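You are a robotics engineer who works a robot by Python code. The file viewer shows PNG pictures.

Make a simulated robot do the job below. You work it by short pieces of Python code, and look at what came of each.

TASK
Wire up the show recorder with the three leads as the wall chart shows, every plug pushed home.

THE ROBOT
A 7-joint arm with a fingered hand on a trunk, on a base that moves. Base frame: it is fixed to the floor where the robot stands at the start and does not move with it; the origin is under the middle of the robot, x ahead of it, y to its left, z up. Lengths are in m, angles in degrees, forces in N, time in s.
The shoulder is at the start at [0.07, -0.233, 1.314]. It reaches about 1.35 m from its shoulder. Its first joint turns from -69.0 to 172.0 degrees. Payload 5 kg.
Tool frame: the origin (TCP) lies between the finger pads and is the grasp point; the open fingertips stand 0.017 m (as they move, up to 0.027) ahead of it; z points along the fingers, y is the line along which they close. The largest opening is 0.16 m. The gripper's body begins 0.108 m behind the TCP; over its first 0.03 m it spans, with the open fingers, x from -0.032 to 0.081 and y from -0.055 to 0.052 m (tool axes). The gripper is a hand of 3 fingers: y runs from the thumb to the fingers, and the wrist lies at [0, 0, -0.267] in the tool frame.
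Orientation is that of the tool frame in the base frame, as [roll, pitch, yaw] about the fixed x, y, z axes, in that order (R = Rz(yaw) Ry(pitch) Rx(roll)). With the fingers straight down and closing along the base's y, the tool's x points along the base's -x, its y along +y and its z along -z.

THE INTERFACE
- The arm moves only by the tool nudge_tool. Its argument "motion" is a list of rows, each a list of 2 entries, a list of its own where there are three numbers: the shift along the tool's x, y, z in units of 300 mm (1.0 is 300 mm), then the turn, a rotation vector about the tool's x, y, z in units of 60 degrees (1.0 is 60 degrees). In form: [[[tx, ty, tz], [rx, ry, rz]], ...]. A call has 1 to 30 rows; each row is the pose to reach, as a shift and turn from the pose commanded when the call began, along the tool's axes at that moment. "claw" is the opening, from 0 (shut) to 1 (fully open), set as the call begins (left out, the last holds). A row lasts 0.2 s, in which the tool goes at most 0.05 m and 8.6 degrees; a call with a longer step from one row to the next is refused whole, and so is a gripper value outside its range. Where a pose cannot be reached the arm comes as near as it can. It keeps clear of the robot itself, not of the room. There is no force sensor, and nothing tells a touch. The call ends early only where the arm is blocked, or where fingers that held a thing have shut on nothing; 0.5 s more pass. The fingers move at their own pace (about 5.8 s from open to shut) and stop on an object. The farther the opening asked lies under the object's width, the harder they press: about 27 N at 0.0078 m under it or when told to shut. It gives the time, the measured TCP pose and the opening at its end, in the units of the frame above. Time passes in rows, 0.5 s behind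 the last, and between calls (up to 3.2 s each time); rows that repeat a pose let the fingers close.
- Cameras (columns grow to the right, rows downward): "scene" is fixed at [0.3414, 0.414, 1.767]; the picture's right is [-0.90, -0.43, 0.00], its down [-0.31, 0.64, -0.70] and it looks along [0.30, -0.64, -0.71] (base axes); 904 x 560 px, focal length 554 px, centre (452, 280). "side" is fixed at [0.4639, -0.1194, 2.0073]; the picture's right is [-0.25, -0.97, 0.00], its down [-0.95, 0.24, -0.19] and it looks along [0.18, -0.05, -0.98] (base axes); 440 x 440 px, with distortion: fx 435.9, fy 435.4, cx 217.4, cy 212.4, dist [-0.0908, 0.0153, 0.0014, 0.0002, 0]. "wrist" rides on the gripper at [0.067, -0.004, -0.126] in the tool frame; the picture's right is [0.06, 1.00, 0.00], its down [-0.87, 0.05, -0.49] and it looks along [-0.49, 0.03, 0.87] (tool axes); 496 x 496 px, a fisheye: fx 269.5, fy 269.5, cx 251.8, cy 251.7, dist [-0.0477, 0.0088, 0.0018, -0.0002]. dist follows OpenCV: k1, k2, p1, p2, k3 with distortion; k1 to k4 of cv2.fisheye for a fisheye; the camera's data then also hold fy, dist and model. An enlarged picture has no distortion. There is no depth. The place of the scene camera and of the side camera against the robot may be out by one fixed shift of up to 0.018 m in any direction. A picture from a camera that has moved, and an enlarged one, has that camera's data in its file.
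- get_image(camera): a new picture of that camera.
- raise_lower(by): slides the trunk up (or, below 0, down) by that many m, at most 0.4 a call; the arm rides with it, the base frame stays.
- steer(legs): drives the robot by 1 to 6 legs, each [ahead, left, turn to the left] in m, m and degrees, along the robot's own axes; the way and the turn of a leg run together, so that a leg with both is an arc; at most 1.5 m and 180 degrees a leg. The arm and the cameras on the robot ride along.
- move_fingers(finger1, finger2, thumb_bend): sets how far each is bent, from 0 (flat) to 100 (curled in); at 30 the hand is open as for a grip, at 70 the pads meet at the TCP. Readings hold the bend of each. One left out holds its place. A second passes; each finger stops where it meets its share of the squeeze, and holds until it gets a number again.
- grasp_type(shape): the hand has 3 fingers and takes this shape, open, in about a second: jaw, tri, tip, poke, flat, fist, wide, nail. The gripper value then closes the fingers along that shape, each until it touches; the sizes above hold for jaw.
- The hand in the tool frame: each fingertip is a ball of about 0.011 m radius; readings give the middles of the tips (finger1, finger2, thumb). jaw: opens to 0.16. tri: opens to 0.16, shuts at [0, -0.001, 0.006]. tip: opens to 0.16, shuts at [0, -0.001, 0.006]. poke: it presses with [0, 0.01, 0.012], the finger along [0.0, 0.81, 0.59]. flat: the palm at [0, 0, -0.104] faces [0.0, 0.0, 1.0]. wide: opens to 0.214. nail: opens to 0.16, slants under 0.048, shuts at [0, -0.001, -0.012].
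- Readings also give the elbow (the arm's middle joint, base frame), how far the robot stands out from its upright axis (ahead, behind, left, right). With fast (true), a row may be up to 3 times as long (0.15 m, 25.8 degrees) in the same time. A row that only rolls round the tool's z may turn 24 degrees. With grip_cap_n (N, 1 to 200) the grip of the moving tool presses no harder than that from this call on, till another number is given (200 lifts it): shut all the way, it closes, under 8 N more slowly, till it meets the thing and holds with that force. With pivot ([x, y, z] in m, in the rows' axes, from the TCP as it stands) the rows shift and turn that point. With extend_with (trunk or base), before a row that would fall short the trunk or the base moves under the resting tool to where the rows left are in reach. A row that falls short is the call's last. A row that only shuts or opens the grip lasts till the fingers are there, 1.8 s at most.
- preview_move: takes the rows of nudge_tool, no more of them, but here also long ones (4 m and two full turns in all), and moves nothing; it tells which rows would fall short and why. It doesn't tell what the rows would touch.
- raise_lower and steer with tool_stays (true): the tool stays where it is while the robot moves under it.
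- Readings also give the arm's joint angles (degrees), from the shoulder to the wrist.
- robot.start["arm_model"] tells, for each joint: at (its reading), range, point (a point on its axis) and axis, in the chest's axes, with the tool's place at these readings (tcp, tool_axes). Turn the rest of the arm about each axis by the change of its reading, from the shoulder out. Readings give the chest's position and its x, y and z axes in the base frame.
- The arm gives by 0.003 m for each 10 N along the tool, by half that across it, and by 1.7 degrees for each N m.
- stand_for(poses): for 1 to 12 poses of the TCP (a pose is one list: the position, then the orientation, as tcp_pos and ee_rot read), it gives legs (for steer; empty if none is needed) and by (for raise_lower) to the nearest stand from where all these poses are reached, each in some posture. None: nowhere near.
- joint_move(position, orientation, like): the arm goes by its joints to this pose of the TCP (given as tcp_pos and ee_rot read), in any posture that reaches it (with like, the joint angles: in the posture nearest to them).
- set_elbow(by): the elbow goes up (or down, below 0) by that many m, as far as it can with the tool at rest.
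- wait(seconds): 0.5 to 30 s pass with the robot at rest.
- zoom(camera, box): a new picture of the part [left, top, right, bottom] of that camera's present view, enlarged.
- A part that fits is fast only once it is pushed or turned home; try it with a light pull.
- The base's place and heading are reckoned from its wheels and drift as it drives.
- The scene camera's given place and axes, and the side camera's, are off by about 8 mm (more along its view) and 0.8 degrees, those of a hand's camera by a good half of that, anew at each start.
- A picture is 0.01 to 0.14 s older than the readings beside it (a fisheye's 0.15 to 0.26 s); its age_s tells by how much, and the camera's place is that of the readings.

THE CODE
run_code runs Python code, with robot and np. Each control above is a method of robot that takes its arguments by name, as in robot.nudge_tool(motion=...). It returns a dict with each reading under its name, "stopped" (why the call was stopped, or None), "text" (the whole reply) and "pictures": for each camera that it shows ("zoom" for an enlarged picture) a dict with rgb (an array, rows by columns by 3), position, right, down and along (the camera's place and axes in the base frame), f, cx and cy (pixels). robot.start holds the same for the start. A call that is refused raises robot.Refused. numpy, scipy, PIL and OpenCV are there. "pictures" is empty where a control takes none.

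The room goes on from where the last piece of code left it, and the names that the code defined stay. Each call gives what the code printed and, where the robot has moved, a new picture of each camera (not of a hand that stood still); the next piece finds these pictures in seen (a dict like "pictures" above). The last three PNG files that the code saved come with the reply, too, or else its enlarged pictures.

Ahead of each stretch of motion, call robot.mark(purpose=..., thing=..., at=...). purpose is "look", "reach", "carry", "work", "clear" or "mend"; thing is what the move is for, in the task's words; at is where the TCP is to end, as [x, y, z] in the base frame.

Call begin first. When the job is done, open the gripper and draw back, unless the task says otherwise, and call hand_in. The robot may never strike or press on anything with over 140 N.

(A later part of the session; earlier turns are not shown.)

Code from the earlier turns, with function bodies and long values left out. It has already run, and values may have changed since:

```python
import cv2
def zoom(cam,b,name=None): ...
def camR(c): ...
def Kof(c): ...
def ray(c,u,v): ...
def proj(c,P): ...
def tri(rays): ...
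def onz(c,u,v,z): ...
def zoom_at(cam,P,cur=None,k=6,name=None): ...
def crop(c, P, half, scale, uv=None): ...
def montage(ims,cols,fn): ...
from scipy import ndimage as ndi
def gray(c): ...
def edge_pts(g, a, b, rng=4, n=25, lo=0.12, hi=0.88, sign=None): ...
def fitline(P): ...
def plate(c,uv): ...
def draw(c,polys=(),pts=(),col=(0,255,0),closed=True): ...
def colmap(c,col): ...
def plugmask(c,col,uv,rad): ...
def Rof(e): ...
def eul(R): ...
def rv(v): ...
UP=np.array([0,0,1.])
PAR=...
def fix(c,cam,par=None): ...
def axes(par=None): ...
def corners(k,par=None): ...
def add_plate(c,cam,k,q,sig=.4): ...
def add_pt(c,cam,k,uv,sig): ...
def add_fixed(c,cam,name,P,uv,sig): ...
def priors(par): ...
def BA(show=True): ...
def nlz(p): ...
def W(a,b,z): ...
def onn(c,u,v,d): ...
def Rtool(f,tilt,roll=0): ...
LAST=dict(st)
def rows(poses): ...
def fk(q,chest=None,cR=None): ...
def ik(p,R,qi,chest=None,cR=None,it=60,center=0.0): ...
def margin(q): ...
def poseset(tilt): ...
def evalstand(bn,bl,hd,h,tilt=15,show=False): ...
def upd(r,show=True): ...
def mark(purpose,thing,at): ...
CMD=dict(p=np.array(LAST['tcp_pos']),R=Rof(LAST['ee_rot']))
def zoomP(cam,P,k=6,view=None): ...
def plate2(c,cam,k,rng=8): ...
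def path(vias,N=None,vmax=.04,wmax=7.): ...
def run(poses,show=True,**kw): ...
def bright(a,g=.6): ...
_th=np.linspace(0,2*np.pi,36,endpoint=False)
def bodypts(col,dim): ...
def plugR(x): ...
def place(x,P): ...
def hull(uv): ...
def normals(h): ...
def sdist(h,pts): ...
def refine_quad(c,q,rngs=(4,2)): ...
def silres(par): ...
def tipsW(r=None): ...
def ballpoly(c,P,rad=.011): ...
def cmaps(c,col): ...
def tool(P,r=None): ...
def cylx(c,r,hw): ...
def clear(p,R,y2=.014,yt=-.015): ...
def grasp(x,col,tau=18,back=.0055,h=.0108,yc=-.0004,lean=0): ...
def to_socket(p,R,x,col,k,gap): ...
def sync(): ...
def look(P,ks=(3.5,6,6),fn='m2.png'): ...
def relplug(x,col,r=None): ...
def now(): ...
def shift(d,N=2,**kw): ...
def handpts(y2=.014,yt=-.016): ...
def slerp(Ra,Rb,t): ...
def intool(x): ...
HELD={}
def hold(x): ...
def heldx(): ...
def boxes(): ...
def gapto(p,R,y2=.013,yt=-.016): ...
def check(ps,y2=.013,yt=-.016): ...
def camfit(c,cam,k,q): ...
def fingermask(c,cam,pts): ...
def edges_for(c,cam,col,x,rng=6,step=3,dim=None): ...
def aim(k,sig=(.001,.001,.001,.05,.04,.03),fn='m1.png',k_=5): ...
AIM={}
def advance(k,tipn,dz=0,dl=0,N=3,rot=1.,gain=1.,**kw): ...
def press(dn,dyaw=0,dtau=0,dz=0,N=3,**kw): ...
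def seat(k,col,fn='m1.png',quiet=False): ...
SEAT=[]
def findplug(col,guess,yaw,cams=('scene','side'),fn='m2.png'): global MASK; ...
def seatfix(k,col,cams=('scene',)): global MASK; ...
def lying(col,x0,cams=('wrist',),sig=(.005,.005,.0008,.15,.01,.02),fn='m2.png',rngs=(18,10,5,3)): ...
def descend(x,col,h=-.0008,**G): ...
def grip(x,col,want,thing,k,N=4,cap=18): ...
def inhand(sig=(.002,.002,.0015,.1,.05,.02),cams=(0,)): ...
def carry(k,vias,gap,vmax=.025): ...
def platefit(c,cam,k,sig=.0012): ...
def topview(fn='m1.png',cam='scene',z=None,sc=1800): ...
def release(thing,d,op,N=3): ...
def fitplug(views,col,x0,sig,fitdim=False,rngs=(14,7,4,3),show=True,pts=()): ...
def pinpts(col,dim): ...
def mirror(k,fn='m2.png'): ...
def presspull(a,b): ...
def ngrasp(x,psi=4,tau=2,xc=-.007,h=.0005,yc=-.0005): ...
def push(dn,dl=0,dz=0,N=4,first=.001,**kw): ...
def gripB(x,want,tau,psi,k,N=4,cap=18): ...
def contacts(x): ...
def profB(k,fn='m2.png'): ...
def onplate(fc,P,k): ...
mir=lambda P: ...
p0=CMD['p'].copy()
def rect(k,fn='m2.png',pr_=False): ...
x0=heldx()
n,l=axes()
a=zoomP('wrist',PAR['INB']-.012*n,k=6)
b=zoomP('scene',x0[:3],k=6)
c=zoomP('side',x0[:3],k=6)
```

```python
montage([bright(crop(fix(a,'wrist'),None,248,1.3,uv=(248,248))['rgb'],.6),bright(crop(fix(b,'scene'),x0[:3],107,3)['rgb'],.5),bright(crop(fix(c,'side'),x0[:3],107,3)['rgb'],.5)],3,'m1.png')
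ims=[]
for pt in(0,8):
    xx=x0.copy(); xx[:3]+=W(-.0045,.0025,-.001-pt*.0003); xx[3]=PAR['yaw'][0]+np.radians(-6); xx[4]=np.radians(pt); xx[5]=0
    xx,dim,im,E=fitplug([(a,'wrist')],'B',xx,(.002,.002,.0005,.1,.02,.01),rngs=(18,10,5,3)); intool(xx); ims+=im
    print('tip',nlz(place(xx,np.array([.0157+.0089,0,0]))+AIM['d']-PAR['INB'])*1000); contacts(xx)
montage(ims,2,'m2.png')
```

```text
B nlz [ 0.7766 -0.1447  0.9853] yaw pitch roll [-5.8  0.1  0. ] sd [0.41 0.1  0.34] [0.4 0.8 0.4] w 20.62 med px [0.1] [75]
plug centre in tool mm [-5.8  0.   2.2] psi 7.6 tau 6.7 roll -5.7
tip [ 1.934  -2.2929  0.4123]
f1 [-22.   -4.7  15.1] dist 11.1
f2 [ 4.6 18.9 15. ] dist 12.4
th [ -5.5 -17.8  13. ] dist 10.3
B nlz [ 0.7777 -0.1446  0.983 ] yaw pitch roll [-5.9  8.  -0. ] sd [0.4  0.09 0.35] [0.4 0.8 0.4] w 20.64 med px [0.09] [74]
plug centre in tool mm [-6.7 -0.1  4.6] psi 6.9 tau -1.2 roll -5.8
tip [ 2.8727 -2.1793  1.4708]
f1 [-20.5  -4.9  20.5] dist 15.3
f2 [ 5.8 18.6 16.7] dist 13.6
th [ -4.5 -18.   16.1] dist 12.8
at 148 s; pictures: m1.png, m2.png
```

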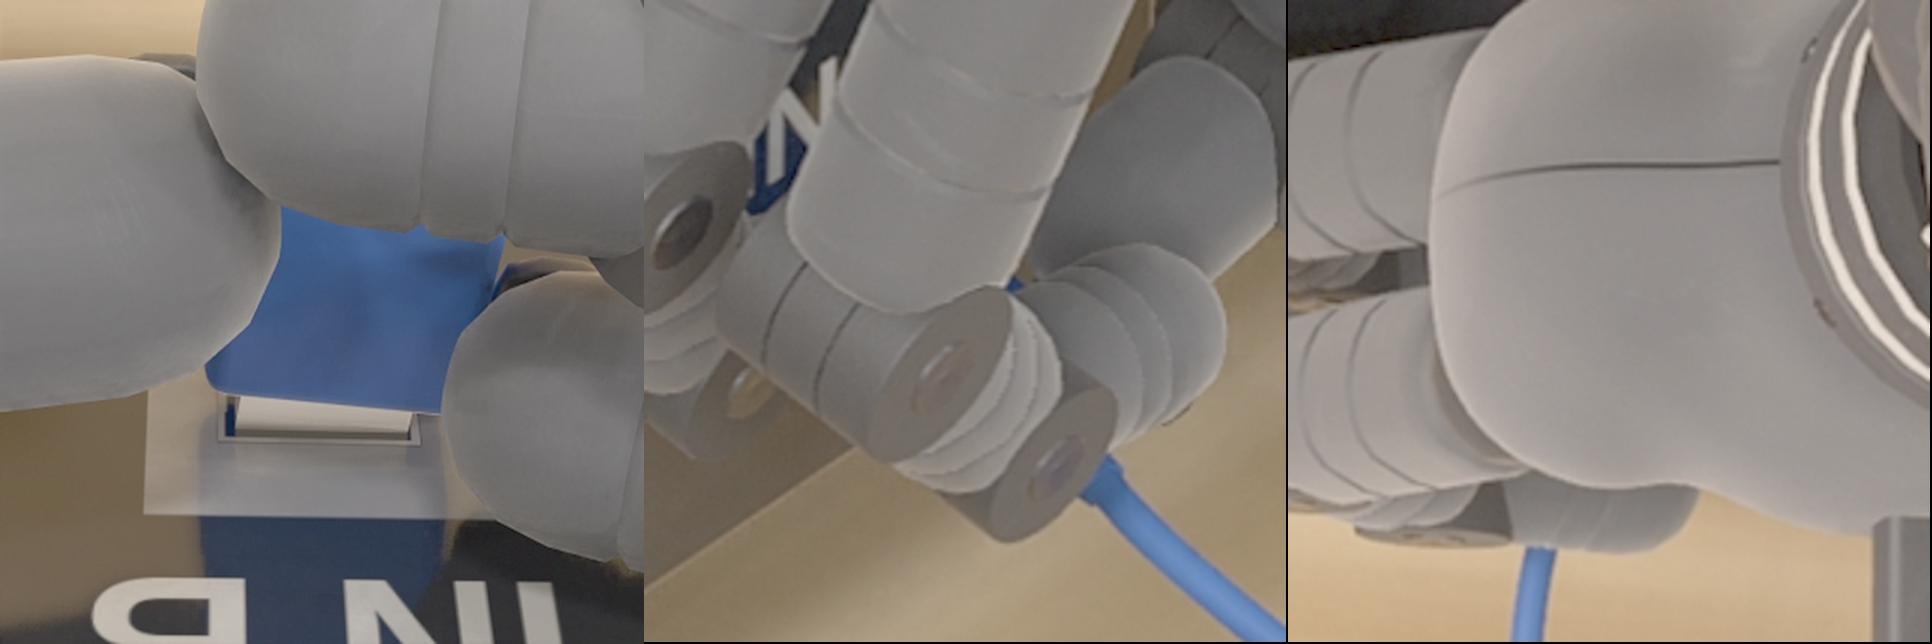

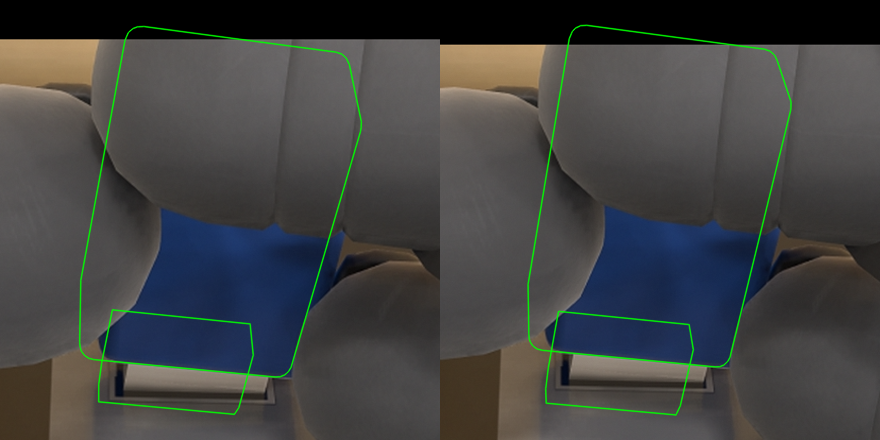

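```python
XB1=findplug('B',W(.595,.2,.907),80); now()
cb=zoomP('scene',XB1[:3],k=6); fb=crop(fix(cb,'scene'),XB1[:3],150,3)
ring=lambda x,s,r:place(x,np.c_[np.full(36,-s),r*np.cos(_th),r*np.sin(_th)])
i1=draw(fb,[proj(fb,ring(XB1,s,.0029)) for s in(.0157+.010,.0157+.015)])['rgb']
b=zoomP('scene',(PAR['INA']+PAR['INB'])/2-.02*n,k=6); dS=platefit(b,'scene','INA'); fs=fix(b,'scene')
cc=crop(fs,PAR['INB']-.045*n,75,6); cc['rgb']=bright(cc['rgb'],.6)
def inslot(k,g,yaw,pitch):
    x=np.r_[0,0,0,PAR['yaw'][0]+np.radians(yaw),np.radians(pitch),0]; x[:3]=PAR[k]-plugR(x)[:,0]*(g+.0157); return x
i2=draw(cc,[proj(cc,ring(inslot('INB',.006,-5.8,pt),.0157+.010,.0029)) for pt in(0,5,10)])['rgb']
montage([i1,i2],2,'m1.png')
zs,ls,im,fc=profB('INB'); pr=im[:,(ls<.003)&(ls>-.003)].mean(1); print([(round(z*1000,1),int(v[0]),round(v[2]-v[0],1)) for z,v in list(zip(zs,pr))[300:600:6]])
```

```text
B nlz [0.5888 0.1888 0.9071] yaw pitch roll [76.7  0.4 -1. ] sd [0.06 0.07 0.14] [0.4 0.8 0.8] w 20.63 med px [0.1, 0.09] [101, 77]
plate INA cam offset mm [ 0.09 -0.01 -0.04] med px 0.11 [40, 40, 40, 40]
[(np.float64(11.0), 70, np.float64(5.4)), (np.float64(10.7), 86, np.float64(1.0)), (np.float64(10.4), 85, np.float64(0.2)), (np.float64(10.1), 84, np.float64(0.4)), (np.float64(9.8), 84, np.float64(0.3)), (np.float64(9.5), 84, np.float64(0.3)), (np.float64(9.2), 84, np.float64(-0.2)), (np.float64(8.9), 84, np.float64(-0.2)), (np.float64(8.6), 84, np.float64(-0.2)), (np.float64(8.3), 84, np.float64(0.1)), (np.float64(8.0), 84, np.float64(0.0)), (np.float64(7.7), 83, np.float64(-0.0)), (np.float64(7.4), 83, np.float64(-0.2)), (np.float64(7.1), 82, np.float64(-0.3)), (np.float64(6.8), 80, np.float64(-0.9)), (np.float64(6.5), 81, np.float64(-2.6)), (np.float64(6.2), 81, np.float64(-4.3)), (np.float64(5.9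), 80, np.float64(-5.3)), (np.float64(5.6), 78, np.float64(-5.6)), (np.float64(5.3), 75, np.float64(-5.5)), (np.float64(5.0), 72, np.float64(-5.9)), (np.float64(4.7), 71, np.float64(-6.6)), (np.float64(4.4), 71, np.float64(-7.4)), (np.float64(4.1), 70, np.float64(-8.0)), (np.float64(3.8), 69, np.float64(-8.5)), (np.float64(3.5), 68, np.float64(-8.2)), (np.float64(3.2), 60, np.float64(-8.1)), (np.float64(2.9), 69, np.float64(-8.3)), (np.float64(2.6), 64, np.float64(-9.0)), (np.float64(2.3), 41, np.float64(-9.9)), (np.float64(2.0), 41, np.float64(-10.5)), (np.float64(1.7), 52, np.float64(-12.1)), (np.float64(1.4), 86, np.float64(-14.9)), (np.float64(1.1), 96, np.float64(-17.5)), (np.float64(0.8), 112, np.float64(-19.7)), (np.float64(0.5), 124, np.float64(-21.5)), (np.float64(0.2), 124, np.float64(-21.7)), (np.float64(-0.1), 126, np.float64(-21.8)), (np.float64(-0.4), 129, np.float64(-22.3)), (np.float64(-0.7), 132, np.float64(-22.4)), (np.float64(-1.0), 136, np.float64(-21.4)), (np.float64(-1.3), 135, np.float64(-14.1)), (np.float64(-1.6), 106, np.float64(4.3)), (np.float64(-1.9), 62, np.float64(27.7)), (np.float64(-2.2), 39, np.float64(43.6)), (np.float64(-2.5), 34, np.float64(50.6)), (np.float64(-2.8), 32, np.float64(52.7)), (np.float64(-3.1), 31, np.float64(52.6)), (np.float64(-3.4), 31, np.float64(51.4)), (np.float64(-3.7), 31, np.float64(49.9))]
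at 148 s; pictures: m2.png, m1.png
```

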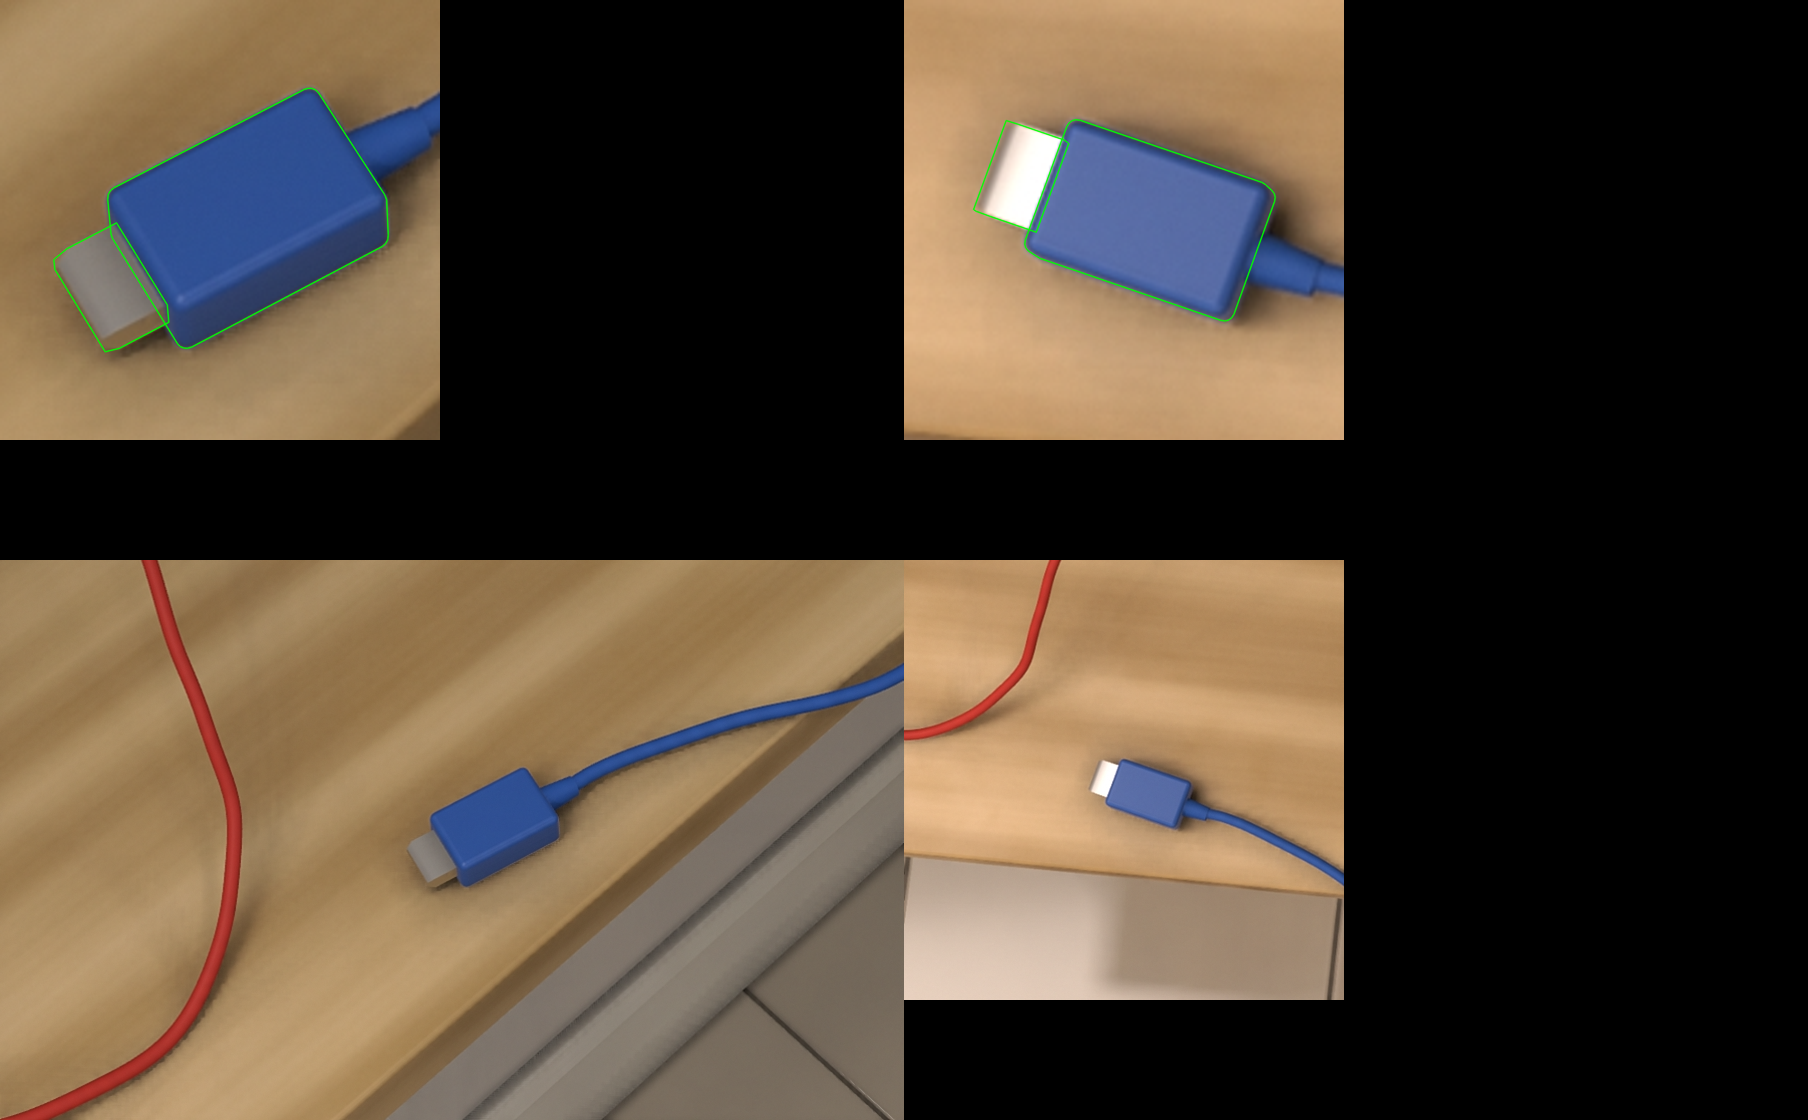

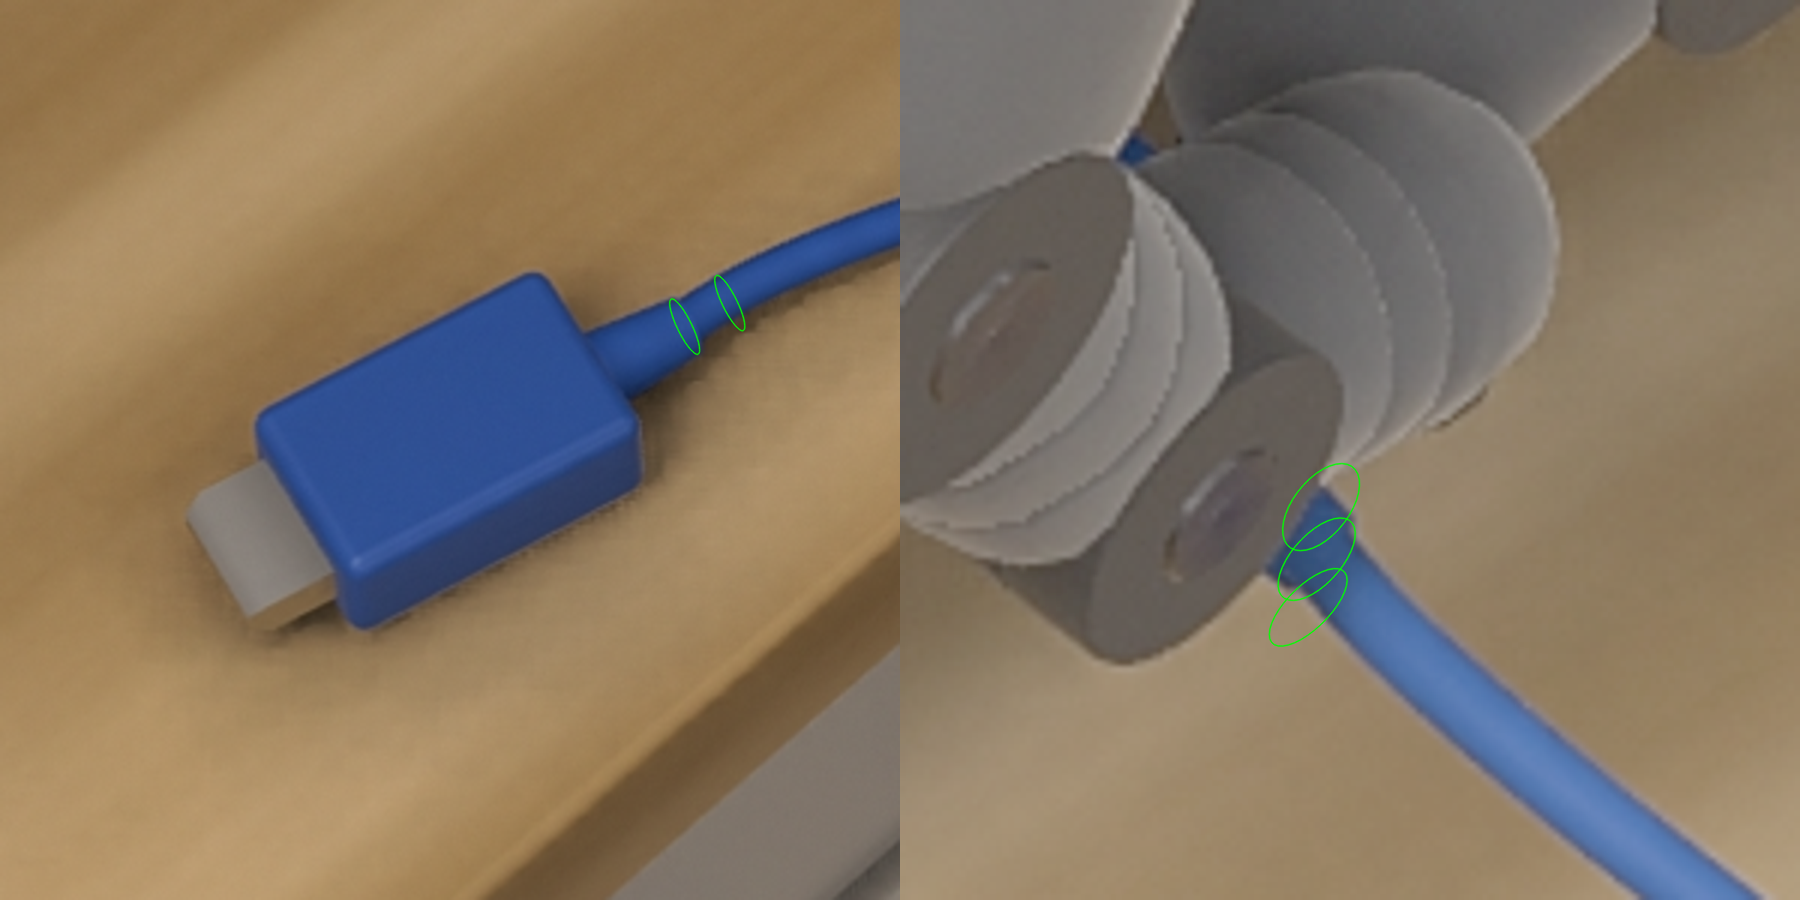

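```python
def about(k,dyaw=0,dtau=0,d=(0,0,0),N=3,droll=0,**kw):
    n,l=axes(); piv=PAR[k]+CMD['p']-np.array(LAST['tcp_pos']); ps=[]
    for i in range(1,N+1):
        a=i/N; T=rv(np.radians(a*(dyaw*UP-dtau*l+droll*n))); ps.append((piv+T@(CMD['p']-piv)+a*W(*d),T@CMD['R']))
    return ps
def state(k,guess=((.006,0,0),(.006,-5.8,4.5)),ref='INA'):
    now(); n,l=axes(); c=zoomP('wrist',PAR[k]-.008*n,k=5); d=platefit(c,'wrist',k); AIM.update(c=c,d=d)
    print('tcp',nlz(np.array(LAST['tcp_pos'])+d),'cmd',nlz(CMD['p']))
    zs,ls,im,fc=profB(k); o=bright(im.astype(np.uint8),.6).copy(); o[np.argmin(abs(zs)),::6]=[255,0,0]; o[::6,np.argmin(abs(ls))]=[255,0,0]
    m=cmaps({'rgb':im},'B'); e=[]
    for dl in np.arange(-.006,.0061,.001):
        v=m[::-1,np.argmin(abs(ls-dl))]; j=np.where((v[:-1]>0)&(v[1:]<=0))[0]
        if len(j): e.append((dl*1000,zs[::-1][j[0]]*1000))
    e=np.array(e); pf=np.polyfit(e[:,0],e[:,1],1); print('front edge on plate: z',round(pf[1],2),'slope deg',round(np.degrees(pf[0]),1))
    b=zoomP('scene',PAR[k]-.02*n,k=6); cc=crop(fix(b,'scene'),PAR[k]-.035*n,100,4); cc['rgb']=bright(cc['rgb'],.6)
    i2=draw(cc,[proj(cc,ring(inslot(k,*g),.0157+.010,.0029)) for g in guess])['rgb']
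    montage([o,i2,bright(c['rgb'],.65)],3,'m1.png')
state('INB')
ps=about('INB',dyaw=6,d=(.0015,0,.0018)); print([gapto(p+np.array(LAST['tcp_pos'])-CMD['p'],R,.019,-.016) for p,R in ps])
mark('mend','blue lead plug into IN B',ps[-1][0]); r=run(ps); state('INB')
```

```text
plate INB cam offset mm [ 0.3  -0.33  0.32] med px 0.04 [40, 20, 0, 0]
tcp [ 0.7708 -0.1454  0.987 ] cmd [ 0.7713 -0.1443  0.9831]
front edge on plate: z -1.72 slope deg 6.0
[(5.8, 'f2d'), (5.2, 'palm'), (3.3, 'palm')]
{'stopped': None, 'time': 148.7, 'tcp_pos': [0.6769, -0.4042, 0.9872], 'ee_rot': [175.3, 7.3, 166.8], 'finger_gap': 0.0012, 'bend': [79.0, 71.0, 59.0], 'fingertips': [[0.0141, -0.0009, -0.0157], [-0.0145, 0.0193, -0.0102], [-0.0002, -0.0152, -0.0125]], 'joint angles': [-0.9, 120.0, -32.0, 104.4, -42.0, 20.1, 40.8], 'chest position': [0.0104, 0.2839, 1.3133]} nlz [ 0.7745 -0.1474  0.9872]
err mm [ 1.5735 -0.0671  2.3018] deg [ 0.0337  0.0301 -0.0686]
plate INB cam offset mm [-0.69 -2.06 -0.03] med px 0.08 [12, 8, 0, 1]
tcp [ 0.7742 -0.1485  0.9883] cmd [ 0.7729 -0.1473  0.9849]
front edge on plate: z -0.68 slope deg 1.0
at 149 s; pictures: scene, wrist, side
```

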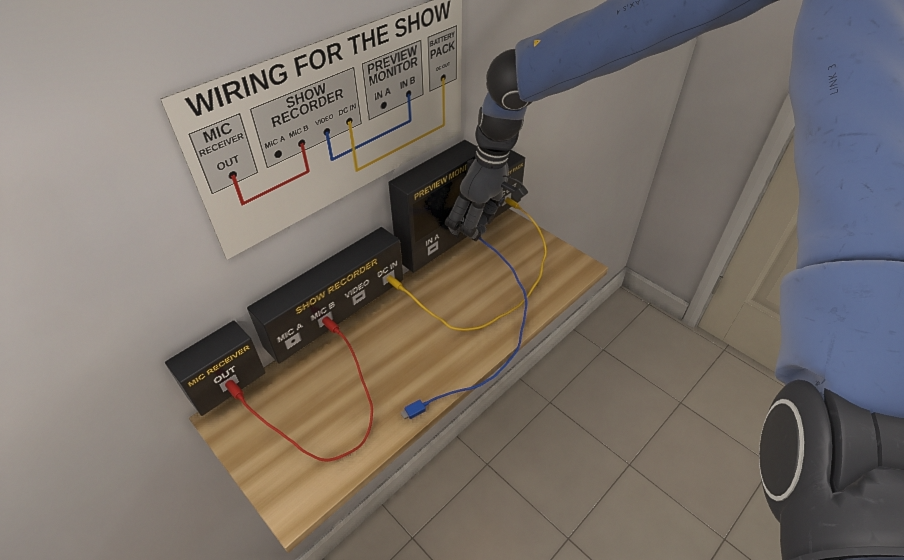

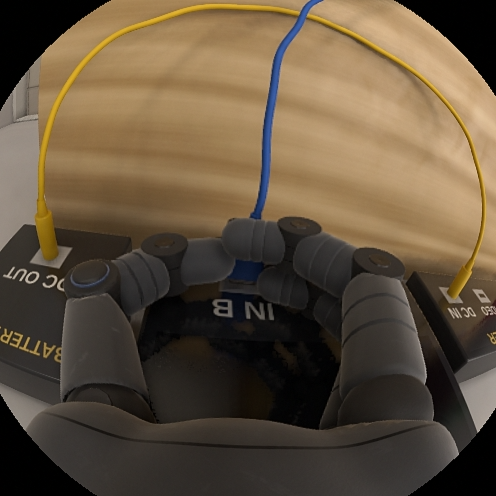

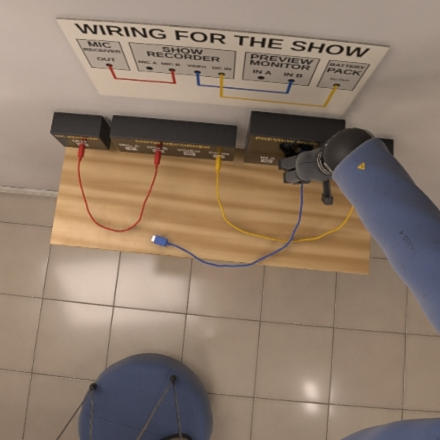

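```python
def state(k,guess=((.006,0,0),(.006,0,4.5))):
    now(); n,l=axes(); c=zoomP('wrist',PAR[k]-.008*n,k=5); d=platefit(c,'wrist',k); AIM.update(c=c,d=d)
    print('tcp',nlz(np.array(LAST['tcp_pos'])+d),'cmd',nlz(CMD['p']))
    zs,ls,im,fc=profB(k); o=bright(im.astype(np.uint8),.6).copy(); o[np.argmin(abs(zs)),::6]=[255,0,0]; o[::6,np.argmin(abs(ls))]=[255,0,0]
    m=cmaps({'rgb':im},'B'); e=[]
    for dl in np.arange(-.006,.0061,.001):
        v=m[::-1,np.argmin(abs(ls-dl))]; j=np.where((v[:-1]>0)&(v[1:]<=0))[0]
        if len(j): e.append((dl*1000,zs[::-1][j[0]]*1000))
    if len(e)>3: e=np.array(e); pf=np.polyfit(e[:,0],e[:,1],1); print('front edge on plate: z',round(pf[1],2),'slope deg',round(np.degrees(pf[0]),1))
    b=zoomP('scene',PAR[k]-.02*n,k=6); cc=crop(fix(b,'scene'),PAR[k]-.035*n,90,4); cc['rgb']=bright(cc['rgb'],.6)
    i2=draw(cc,[proj(cc,ring(inslot(k,*g),.0157+.010,.0029)) for g in guess])['rgb']
    montage([o,i2],2,'m1.png'); montage([cv2.resize(bright(c['rgb'],.65),None,fx=1.6,fy=1.6)],1,'m2.png')
state('INB')
```

```text
plate INB cam offset mm [-0.65 -2.05 -0.07] med px 0.06 [12, 8, 0, 1]
tcp [ 0.7742 -0.1485  0.9883] cmd [ 0.7729 -0.1473  0.9849]
front edge on plate: z -0.68 slope deg 1.0
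at 149 s; pictures: m1.png, m2.png
```

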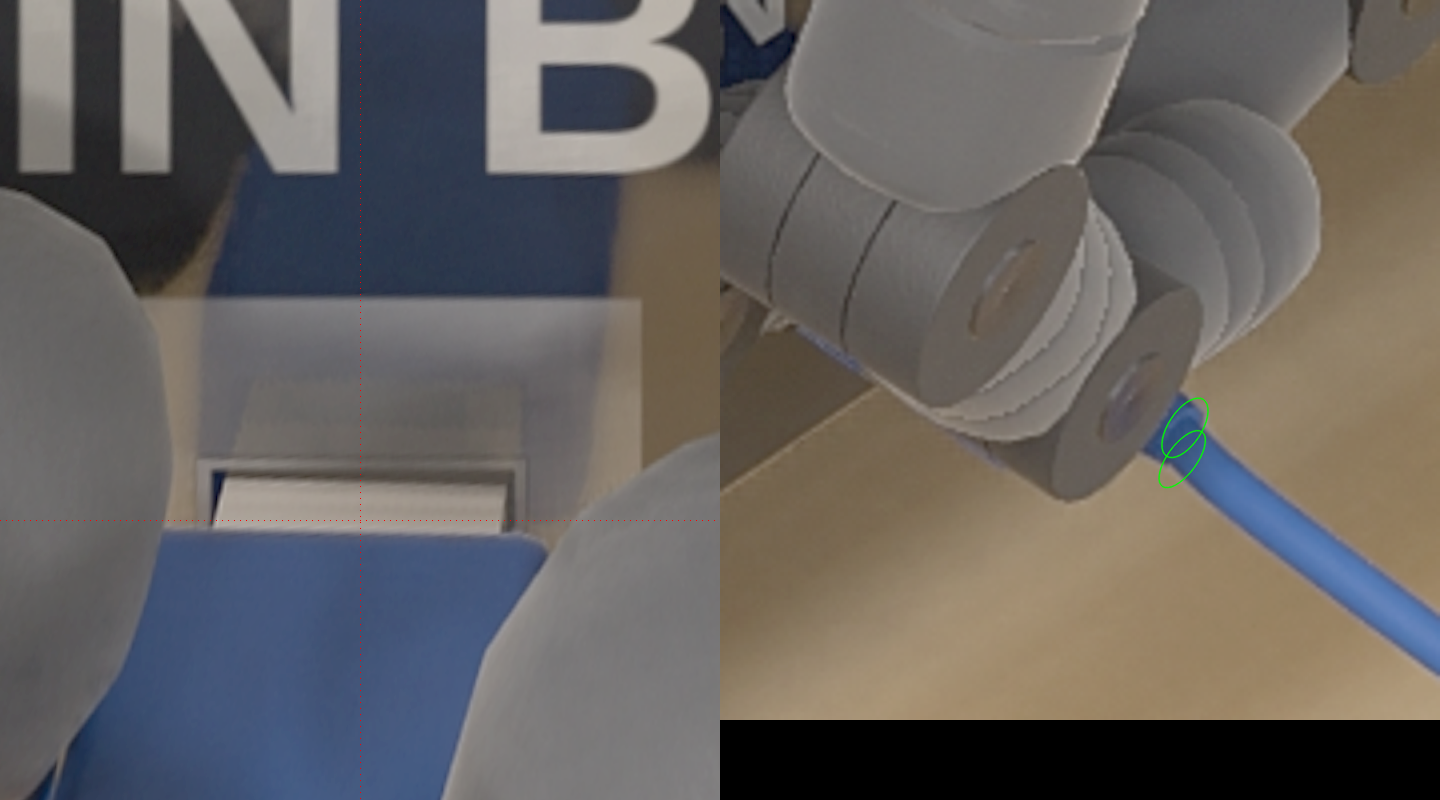

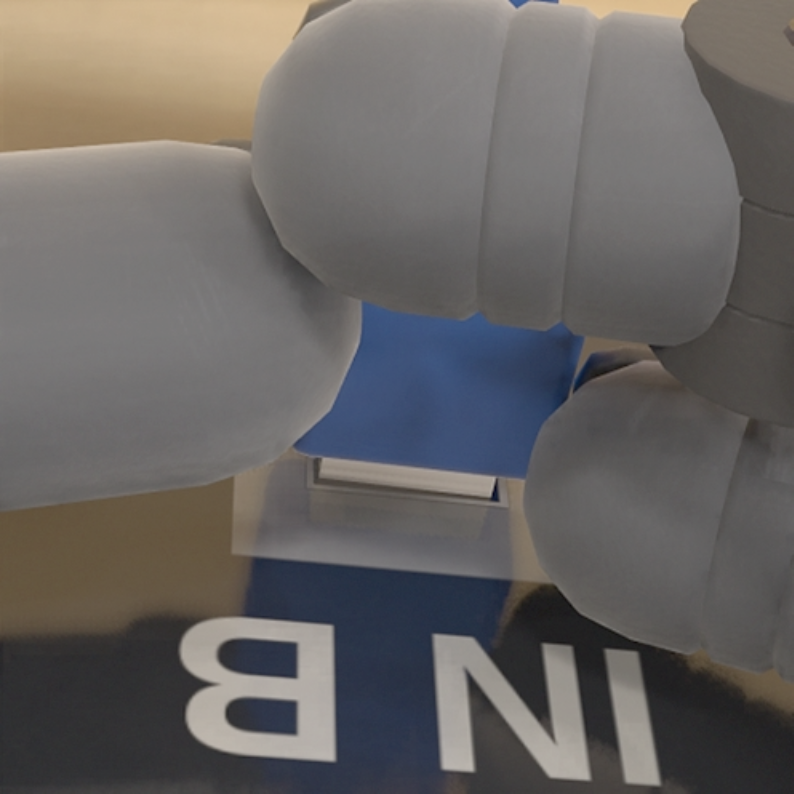

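```python
p0=CMD['p'].copy(); q=nlz(p0)
ps=path([(W(q[0]-.011,q[1],q[2]),CMD['R']),(W(.752,-.148,.965),CMD['R']),(W(.748,-.148,.925),CMD['R'])],vmax=.014); check(ps)
mark('mend','blue lead plug',ps[-1][0]); r=run(ps)
now(); HELD.update(c=np.array([-.004,.002,.003]),R=rv(np.radians([0,7,8]))@np.diag([-1,1,-1.])); V=look(heldx()[:3],fn='m1.png')
```

```text
8 rows; min gap (6.5, 'palm', 0) every row is in reach
{'stopped': None, 'time': 150.7, 'tcp_pos': [0.6535, -0.3952, 0.9269], 'ee_rot': [175.3, 7.3, 166.8], 'finger_gap': 0.0007, 'bend': [79.0, 71.0, 59.0], 'fingertips': [[0.0141, -0.0009, -0.0157], [-0.015, 0.0178, -0.0102], [-0.0008, -0.0174, -0.0118]], 'joint angles': [-0.9, 117.0, -35.7, 107.0, -39.1, 14.7, 40.9], 'chest position': [0.0107, 0.2835, 1.3137]} nlz [ 0.7494 -0.147   0.9269]
err mm [1.4287 1.024  1.9   ] deg [ 0.0337  0.0301 -0.0686]
at 151 s; pictures: scene, wrist, side, m1.png
```

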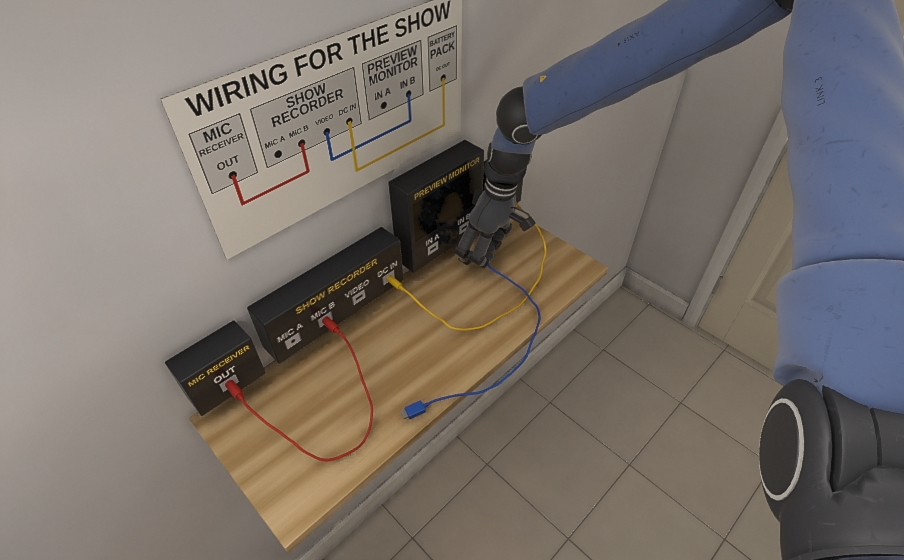

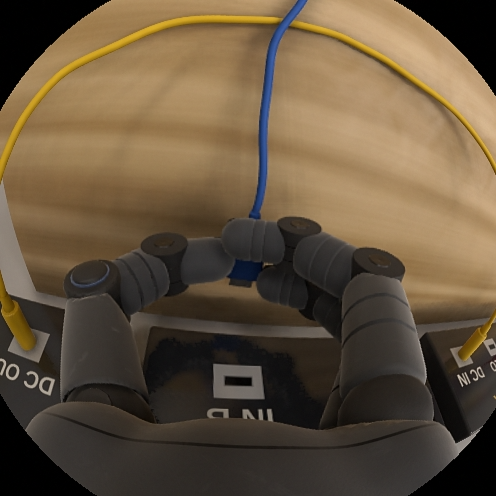

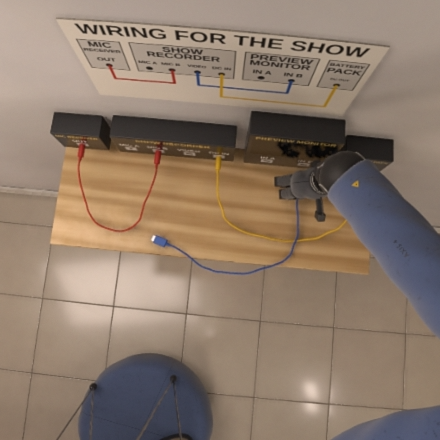

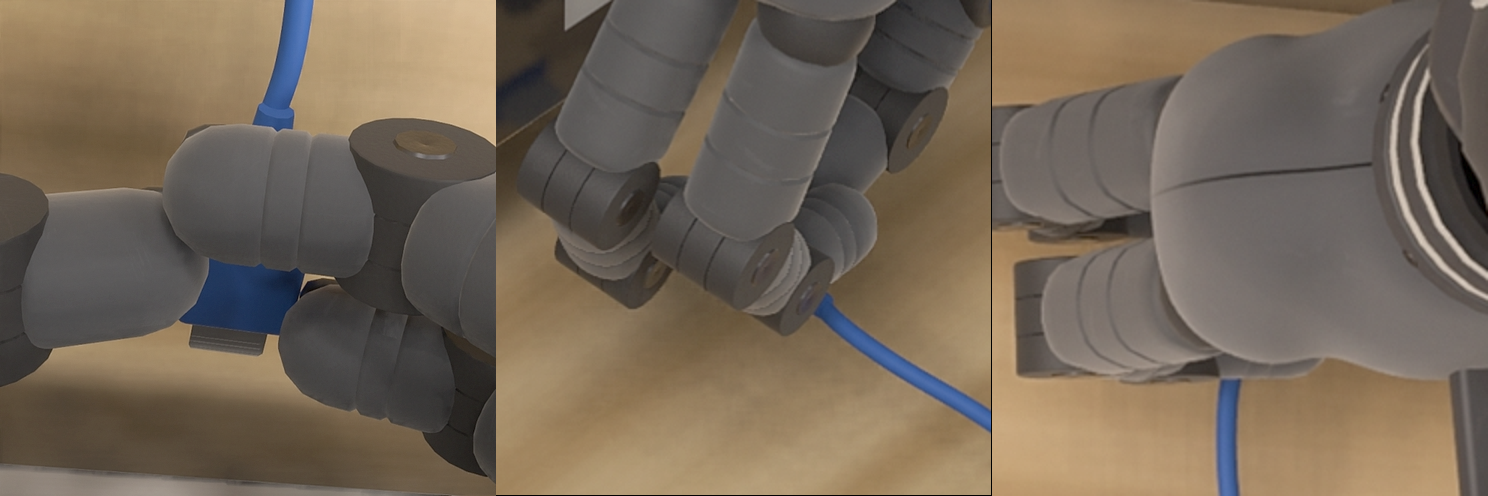

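```python
def RN4(yaw,tau=14.5,psi=2.5,roll=3.7):
    f=np.array([np.cos(yaw+np.radians(psi)),np.sin(yaw+np.radians(psi)),0]); return rv(-np.radians(roll)*f)@Rtool(f,tau)
R4=RN4(PAR['yaw'][0]); 
for nm,t in(('f1',(.0152,.012,-.011)),('f2',(-.015,.0177,-.011)),('th',(0,-.019,-.0125))): print(nm,nlz(R4@np.array(t))*1000)
p0=CMD['p'].copy(); r=run([(np.r_[p0[:2],z],CMD['R']) for z in(.919,.913,.910)])
p0=CMD['p'].copy(); R0=CMD['R'].copy()
ps=[(p0+W(0,0,.002),R0),(p0+W(0,0,.005),R0),(p0+W(-.001,0,.006),R0),(p0+W(-.003,0,.006),slerp(R0,R4,.35)),(p0+W(-.005,0,.004),slerp(R0,R4,.75)),(p0+W(-.006,0,.002),R4)]
r=run(ps,claw=.031/.16); HELD['col']=None
XP=lying('B',np.r_[W(.753,-.146,.9067),PAR['yaw'][0],0,0],sig=(.005,.005,.0012,.15,.01,.03),rngs=(30,18,10,5,3))
```

```text
f1 [-17.995   11.6428   6.0552]
f2 [10.9458 19.0883 13.2331]
th [ -2.3338 -18.2987  13.3027]
{'stopped': None, 'time': 151.8, 'tcp_pos': [0.6527, -0.3959, 0.9111], 'ee_rot': [175.3, 7.3, 166.8], 'finger_gap': 0.0007, 'bend': [79.0, 71.0, 59.0], 'fingertips': [[0.0141, -0.0009, -0.0157], [-0.015, 0.0178, -0.0102], [-0.0008, -0.0174, -0.0118]], 'joint angles': [-1.6, 115.7, -35.6, 106.5, -38.9, 13.6, 40.6], 'chest position': [0.0108, 0.2837, 1.3137]} nlz [ 0.7489 -0.1479  0.9111]
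err mm [0.9174 0.092  1.1   ] deg [ 0.0337  0.0301 -0.0686]
{'stopped': None, 'time': 153.4, 'tcp_pos': [0.6481, -0.394, 0.9134], 'ee_rot': [-176.1, 14.7, 163.3], 'finger_gap': 0.0304, 'bend': [67.0, 67.0, 52.0], 'fingertips': [[0.0151, 0.0267, -0.0112], [-0.0146, 0.0265, -0.0104], [-0.0002, -0.0278, -0.0129]], 'joint angles': [-1.1, 116.9, -35.9, 113.9, -39.5, -2.8, 48.6], 'chest position': [0.0106, 0.2839, 1.3137]} nlz [ 0.7439 -0.1477  0.9134]
err mm [1.9448 0.2982 1.4   ] deg [-0.1391 -0.1994 -0.1086]
B nlz [ 0.7532 -0.1456  0.9069] yaw pitch roll [ 3.7  0.5 -0.6] sd [0.59 0.22 0.64] [0.2 0.3 0.4] w 20.59 med px [0.21] [166]
plug centre in tool mm [-7.9  1.4 10.6] psi -1.3 tau 14.1 roll 3.4
at 153 s; pictures: scene, wrist, side, m2.png
```

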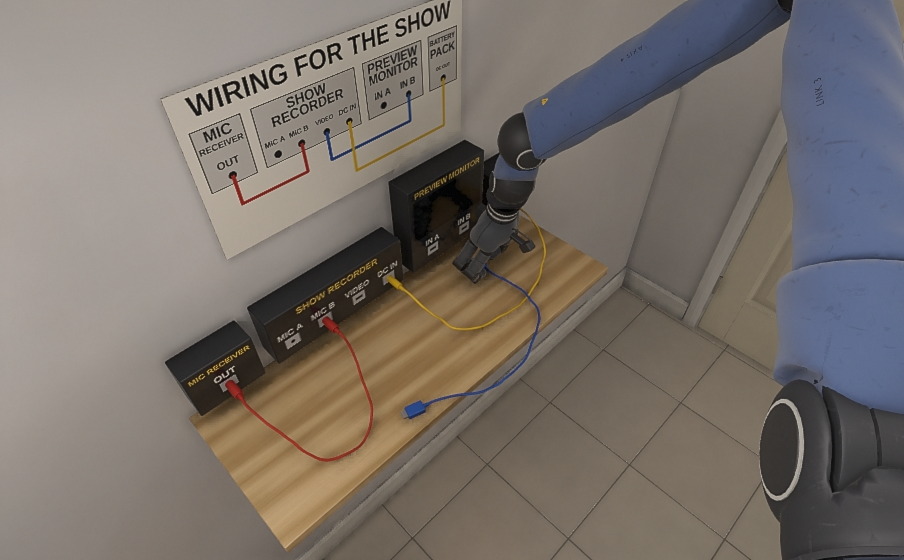

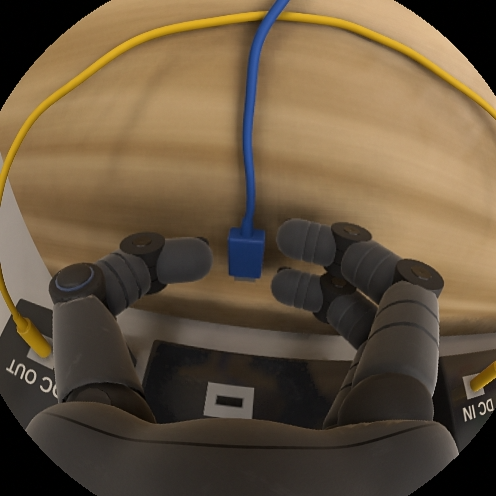

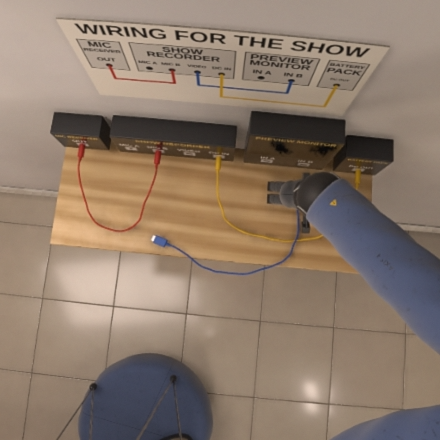

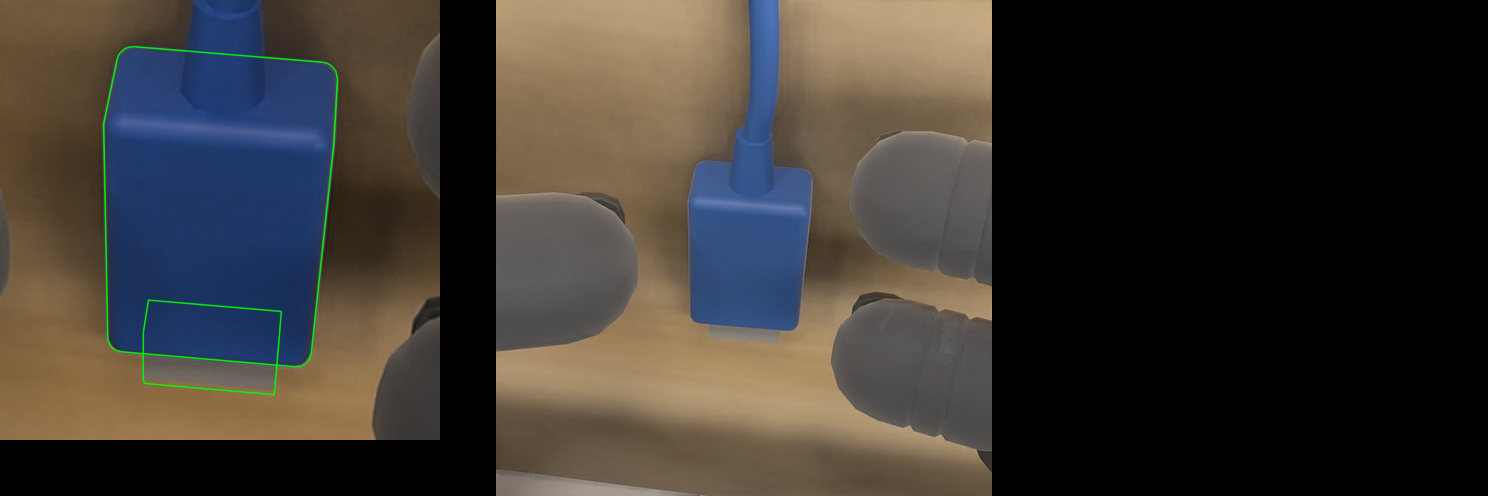

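```python
def n4pose(x,ahead=.0086,h=.0003,**k):
    R=RN4(x[3],**k); Rp=plugR(np.r_[x[:4],0,0]); return x[:3]+Rp@np.array([-ahead,-.0004,h]),R
def relto(p,R):
    """command that moves the measured pose to (p,R)"""
    return CMD['p']+p-np.array(LAST['tcp_pos']),R@Rof(LAST['ee_rot']).T@CMD['R']
print(nlz(np.array(LAST['tcp_pos'])))
p,R=relto(*n4pose(XP)); print(nlz(p-CMD['p'])*1000)
mark('mend','blue lead plug',p)
p0=CMD['p'].copy(); R0=CMD['R'].copy(); r=run([(p0+(p-p0)*a,slerp(R0,R,min(1,a*1.4))) for a in(.35,.75,1)])
XP=lying('B',XP,sig=(.005,.005,.0012,.15,.003,.003)); contacts(XP)
p,R=relto(*n4pose(XP)); print(nlz(p-CMD['p'])*1000)
```

```text
[ 0.7429 -0.1469  0.9153]
[ 1.7633  0.312  -8.0321]
{'stopped': None, 'time': 154.3, 'tcp_pos': [0.6502, -0.3942, 0.9069], 'ee_rot': [-176.1, 14.6, 167.4], 'finger_gap': 0.0304, 'bend': [67.0, 67.0, 52.0], 'fingertips': [[0.0151, 0.0267, -0.0112], [-0.0146, 0.0265, -0.0104], [-0.0002, -0.0278, -0.0129]], 'joint angles': [-2.0, 116.9, -36.2, 113.4, -37.6, -2.1, 44.4], 'chest position': [0.0108, 0.2839, 1.3129]} nlz [ 0.746  -0.1472  0.9069]
err mm [2.2226 0.5189 2.9321] deg [-0.2163 -0.3048  0.233 ]
B nlz [ 0.7536 -0.1453  0.9064] yaw pitch roll [4.5 0.  0. ] sd [0.62 0.19 0.64] [0.1 0.1 0.1] w 20.46 med px [0.24] [169]
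plug centre in tool mm [-6.8 -0.1  2.8] psi 2.1 tau 14.6 roll 3.1
f1 [-25.7  26.4   6.3] dist 18.9
f2 [ 3.2 27.6 12.9] dist 18.7
th [ -9.4 -27.1  15.3] dist 19.2
[-1.2448 -0.4008 -0.6858]
at 154 s; pictures: scene, wrist, side, m2.png
```

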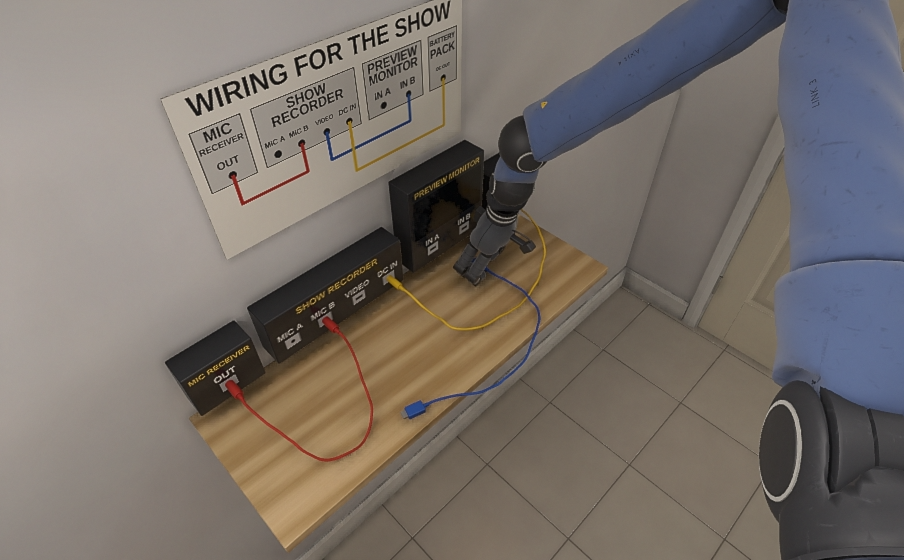

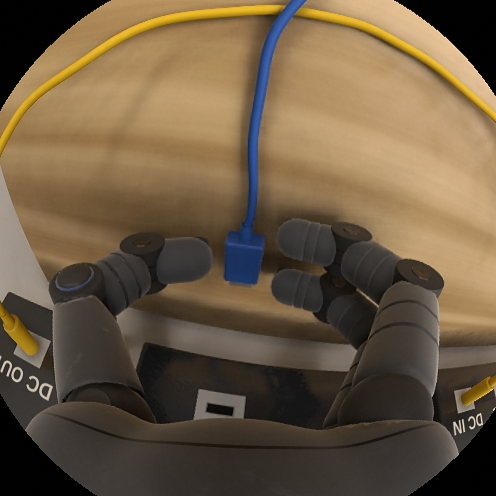

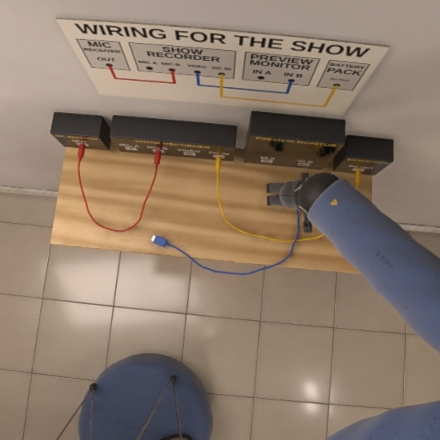

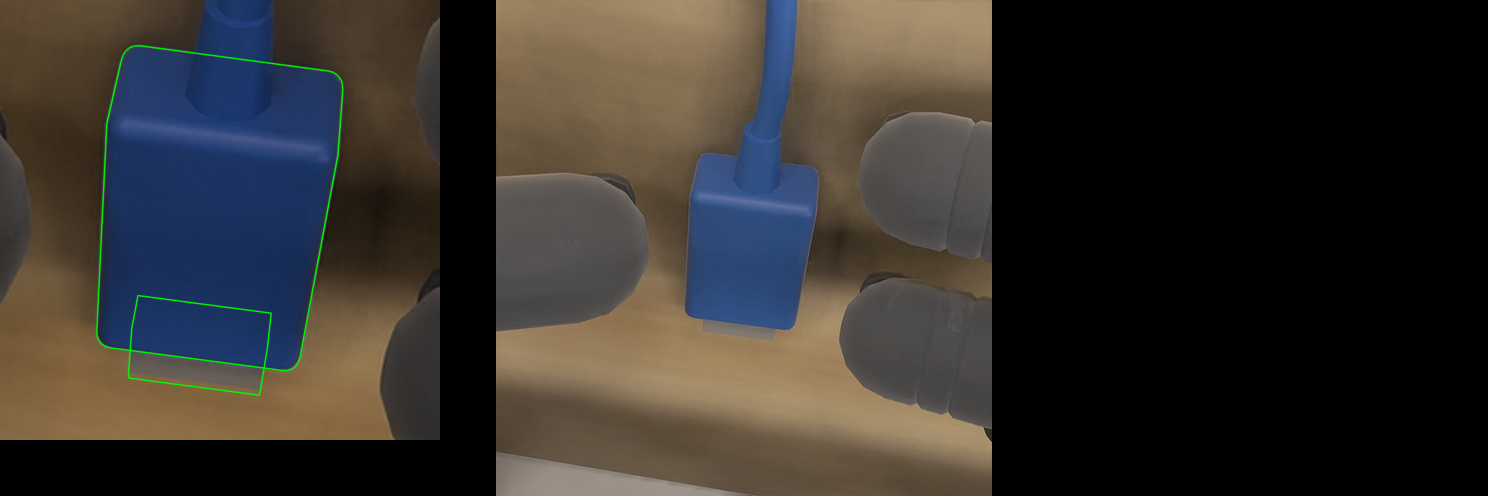

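```python
r=run([(CMD['p']+W(-.0018,-.0004,-.0006),CMD['R'])]*4,claw=0,grip_cap_n=8)
now(); HELD.update(col='B',c=tool(XP[:3]),R=Rof(LAST['ee_rot']).T@plugR(XP))
x=inhand(sig=(.002,.002,.001,.1,.1,.15),cams=(0,)); contacts(x)
```

```text
{'stopped': None, 'time': 155.6, 'tcp_pos': [0.6472, -0.3918, 0.9059], 'ee_rot': [-176.1, 14.6, 167.3], 'finger_gap': 0.0104, 'bend': [74.0, 72.0, 56.0], 'fingertips': [[0.0147, 0.0112, -0.0124], [-0.0156, 0.0161, -0.011], [0.0001, -0.0208, -0.013]], 'joint angles': [-1.7, 116.9, -36.7, 113.6, -37.4, -2.2, 44.4], 'chest position': [0.0104, 0.284, 1.3129]} nlz [ 0.7423 -0.1459  0.9059]
err mm [0.3812 2.1438 2.5321] deg [-0.2166 -0.3046  0.133 ]
B nlz [ 0.7539 -0.1478  0.907 ] yaw pitch roll [7.4 2.3 0.4] sd [0.56 0.19 0.56] [0.3 0.7 0.6] w 20.7 med px [0.15] [82]
plug centre in tool mm [-10.5  -2.1   2.7] psi -0.8 tau 12.1 roll 4.3
f1 [-27.6  14.3   8.5] dist 12.8
f2 [ 2.3 19.2 13.1] dist 11.4
th [-13.9 -17.5  14.5] dist 11.2
at 156 s; pictures: scene, wrist, side, m1.png, m2.png
```

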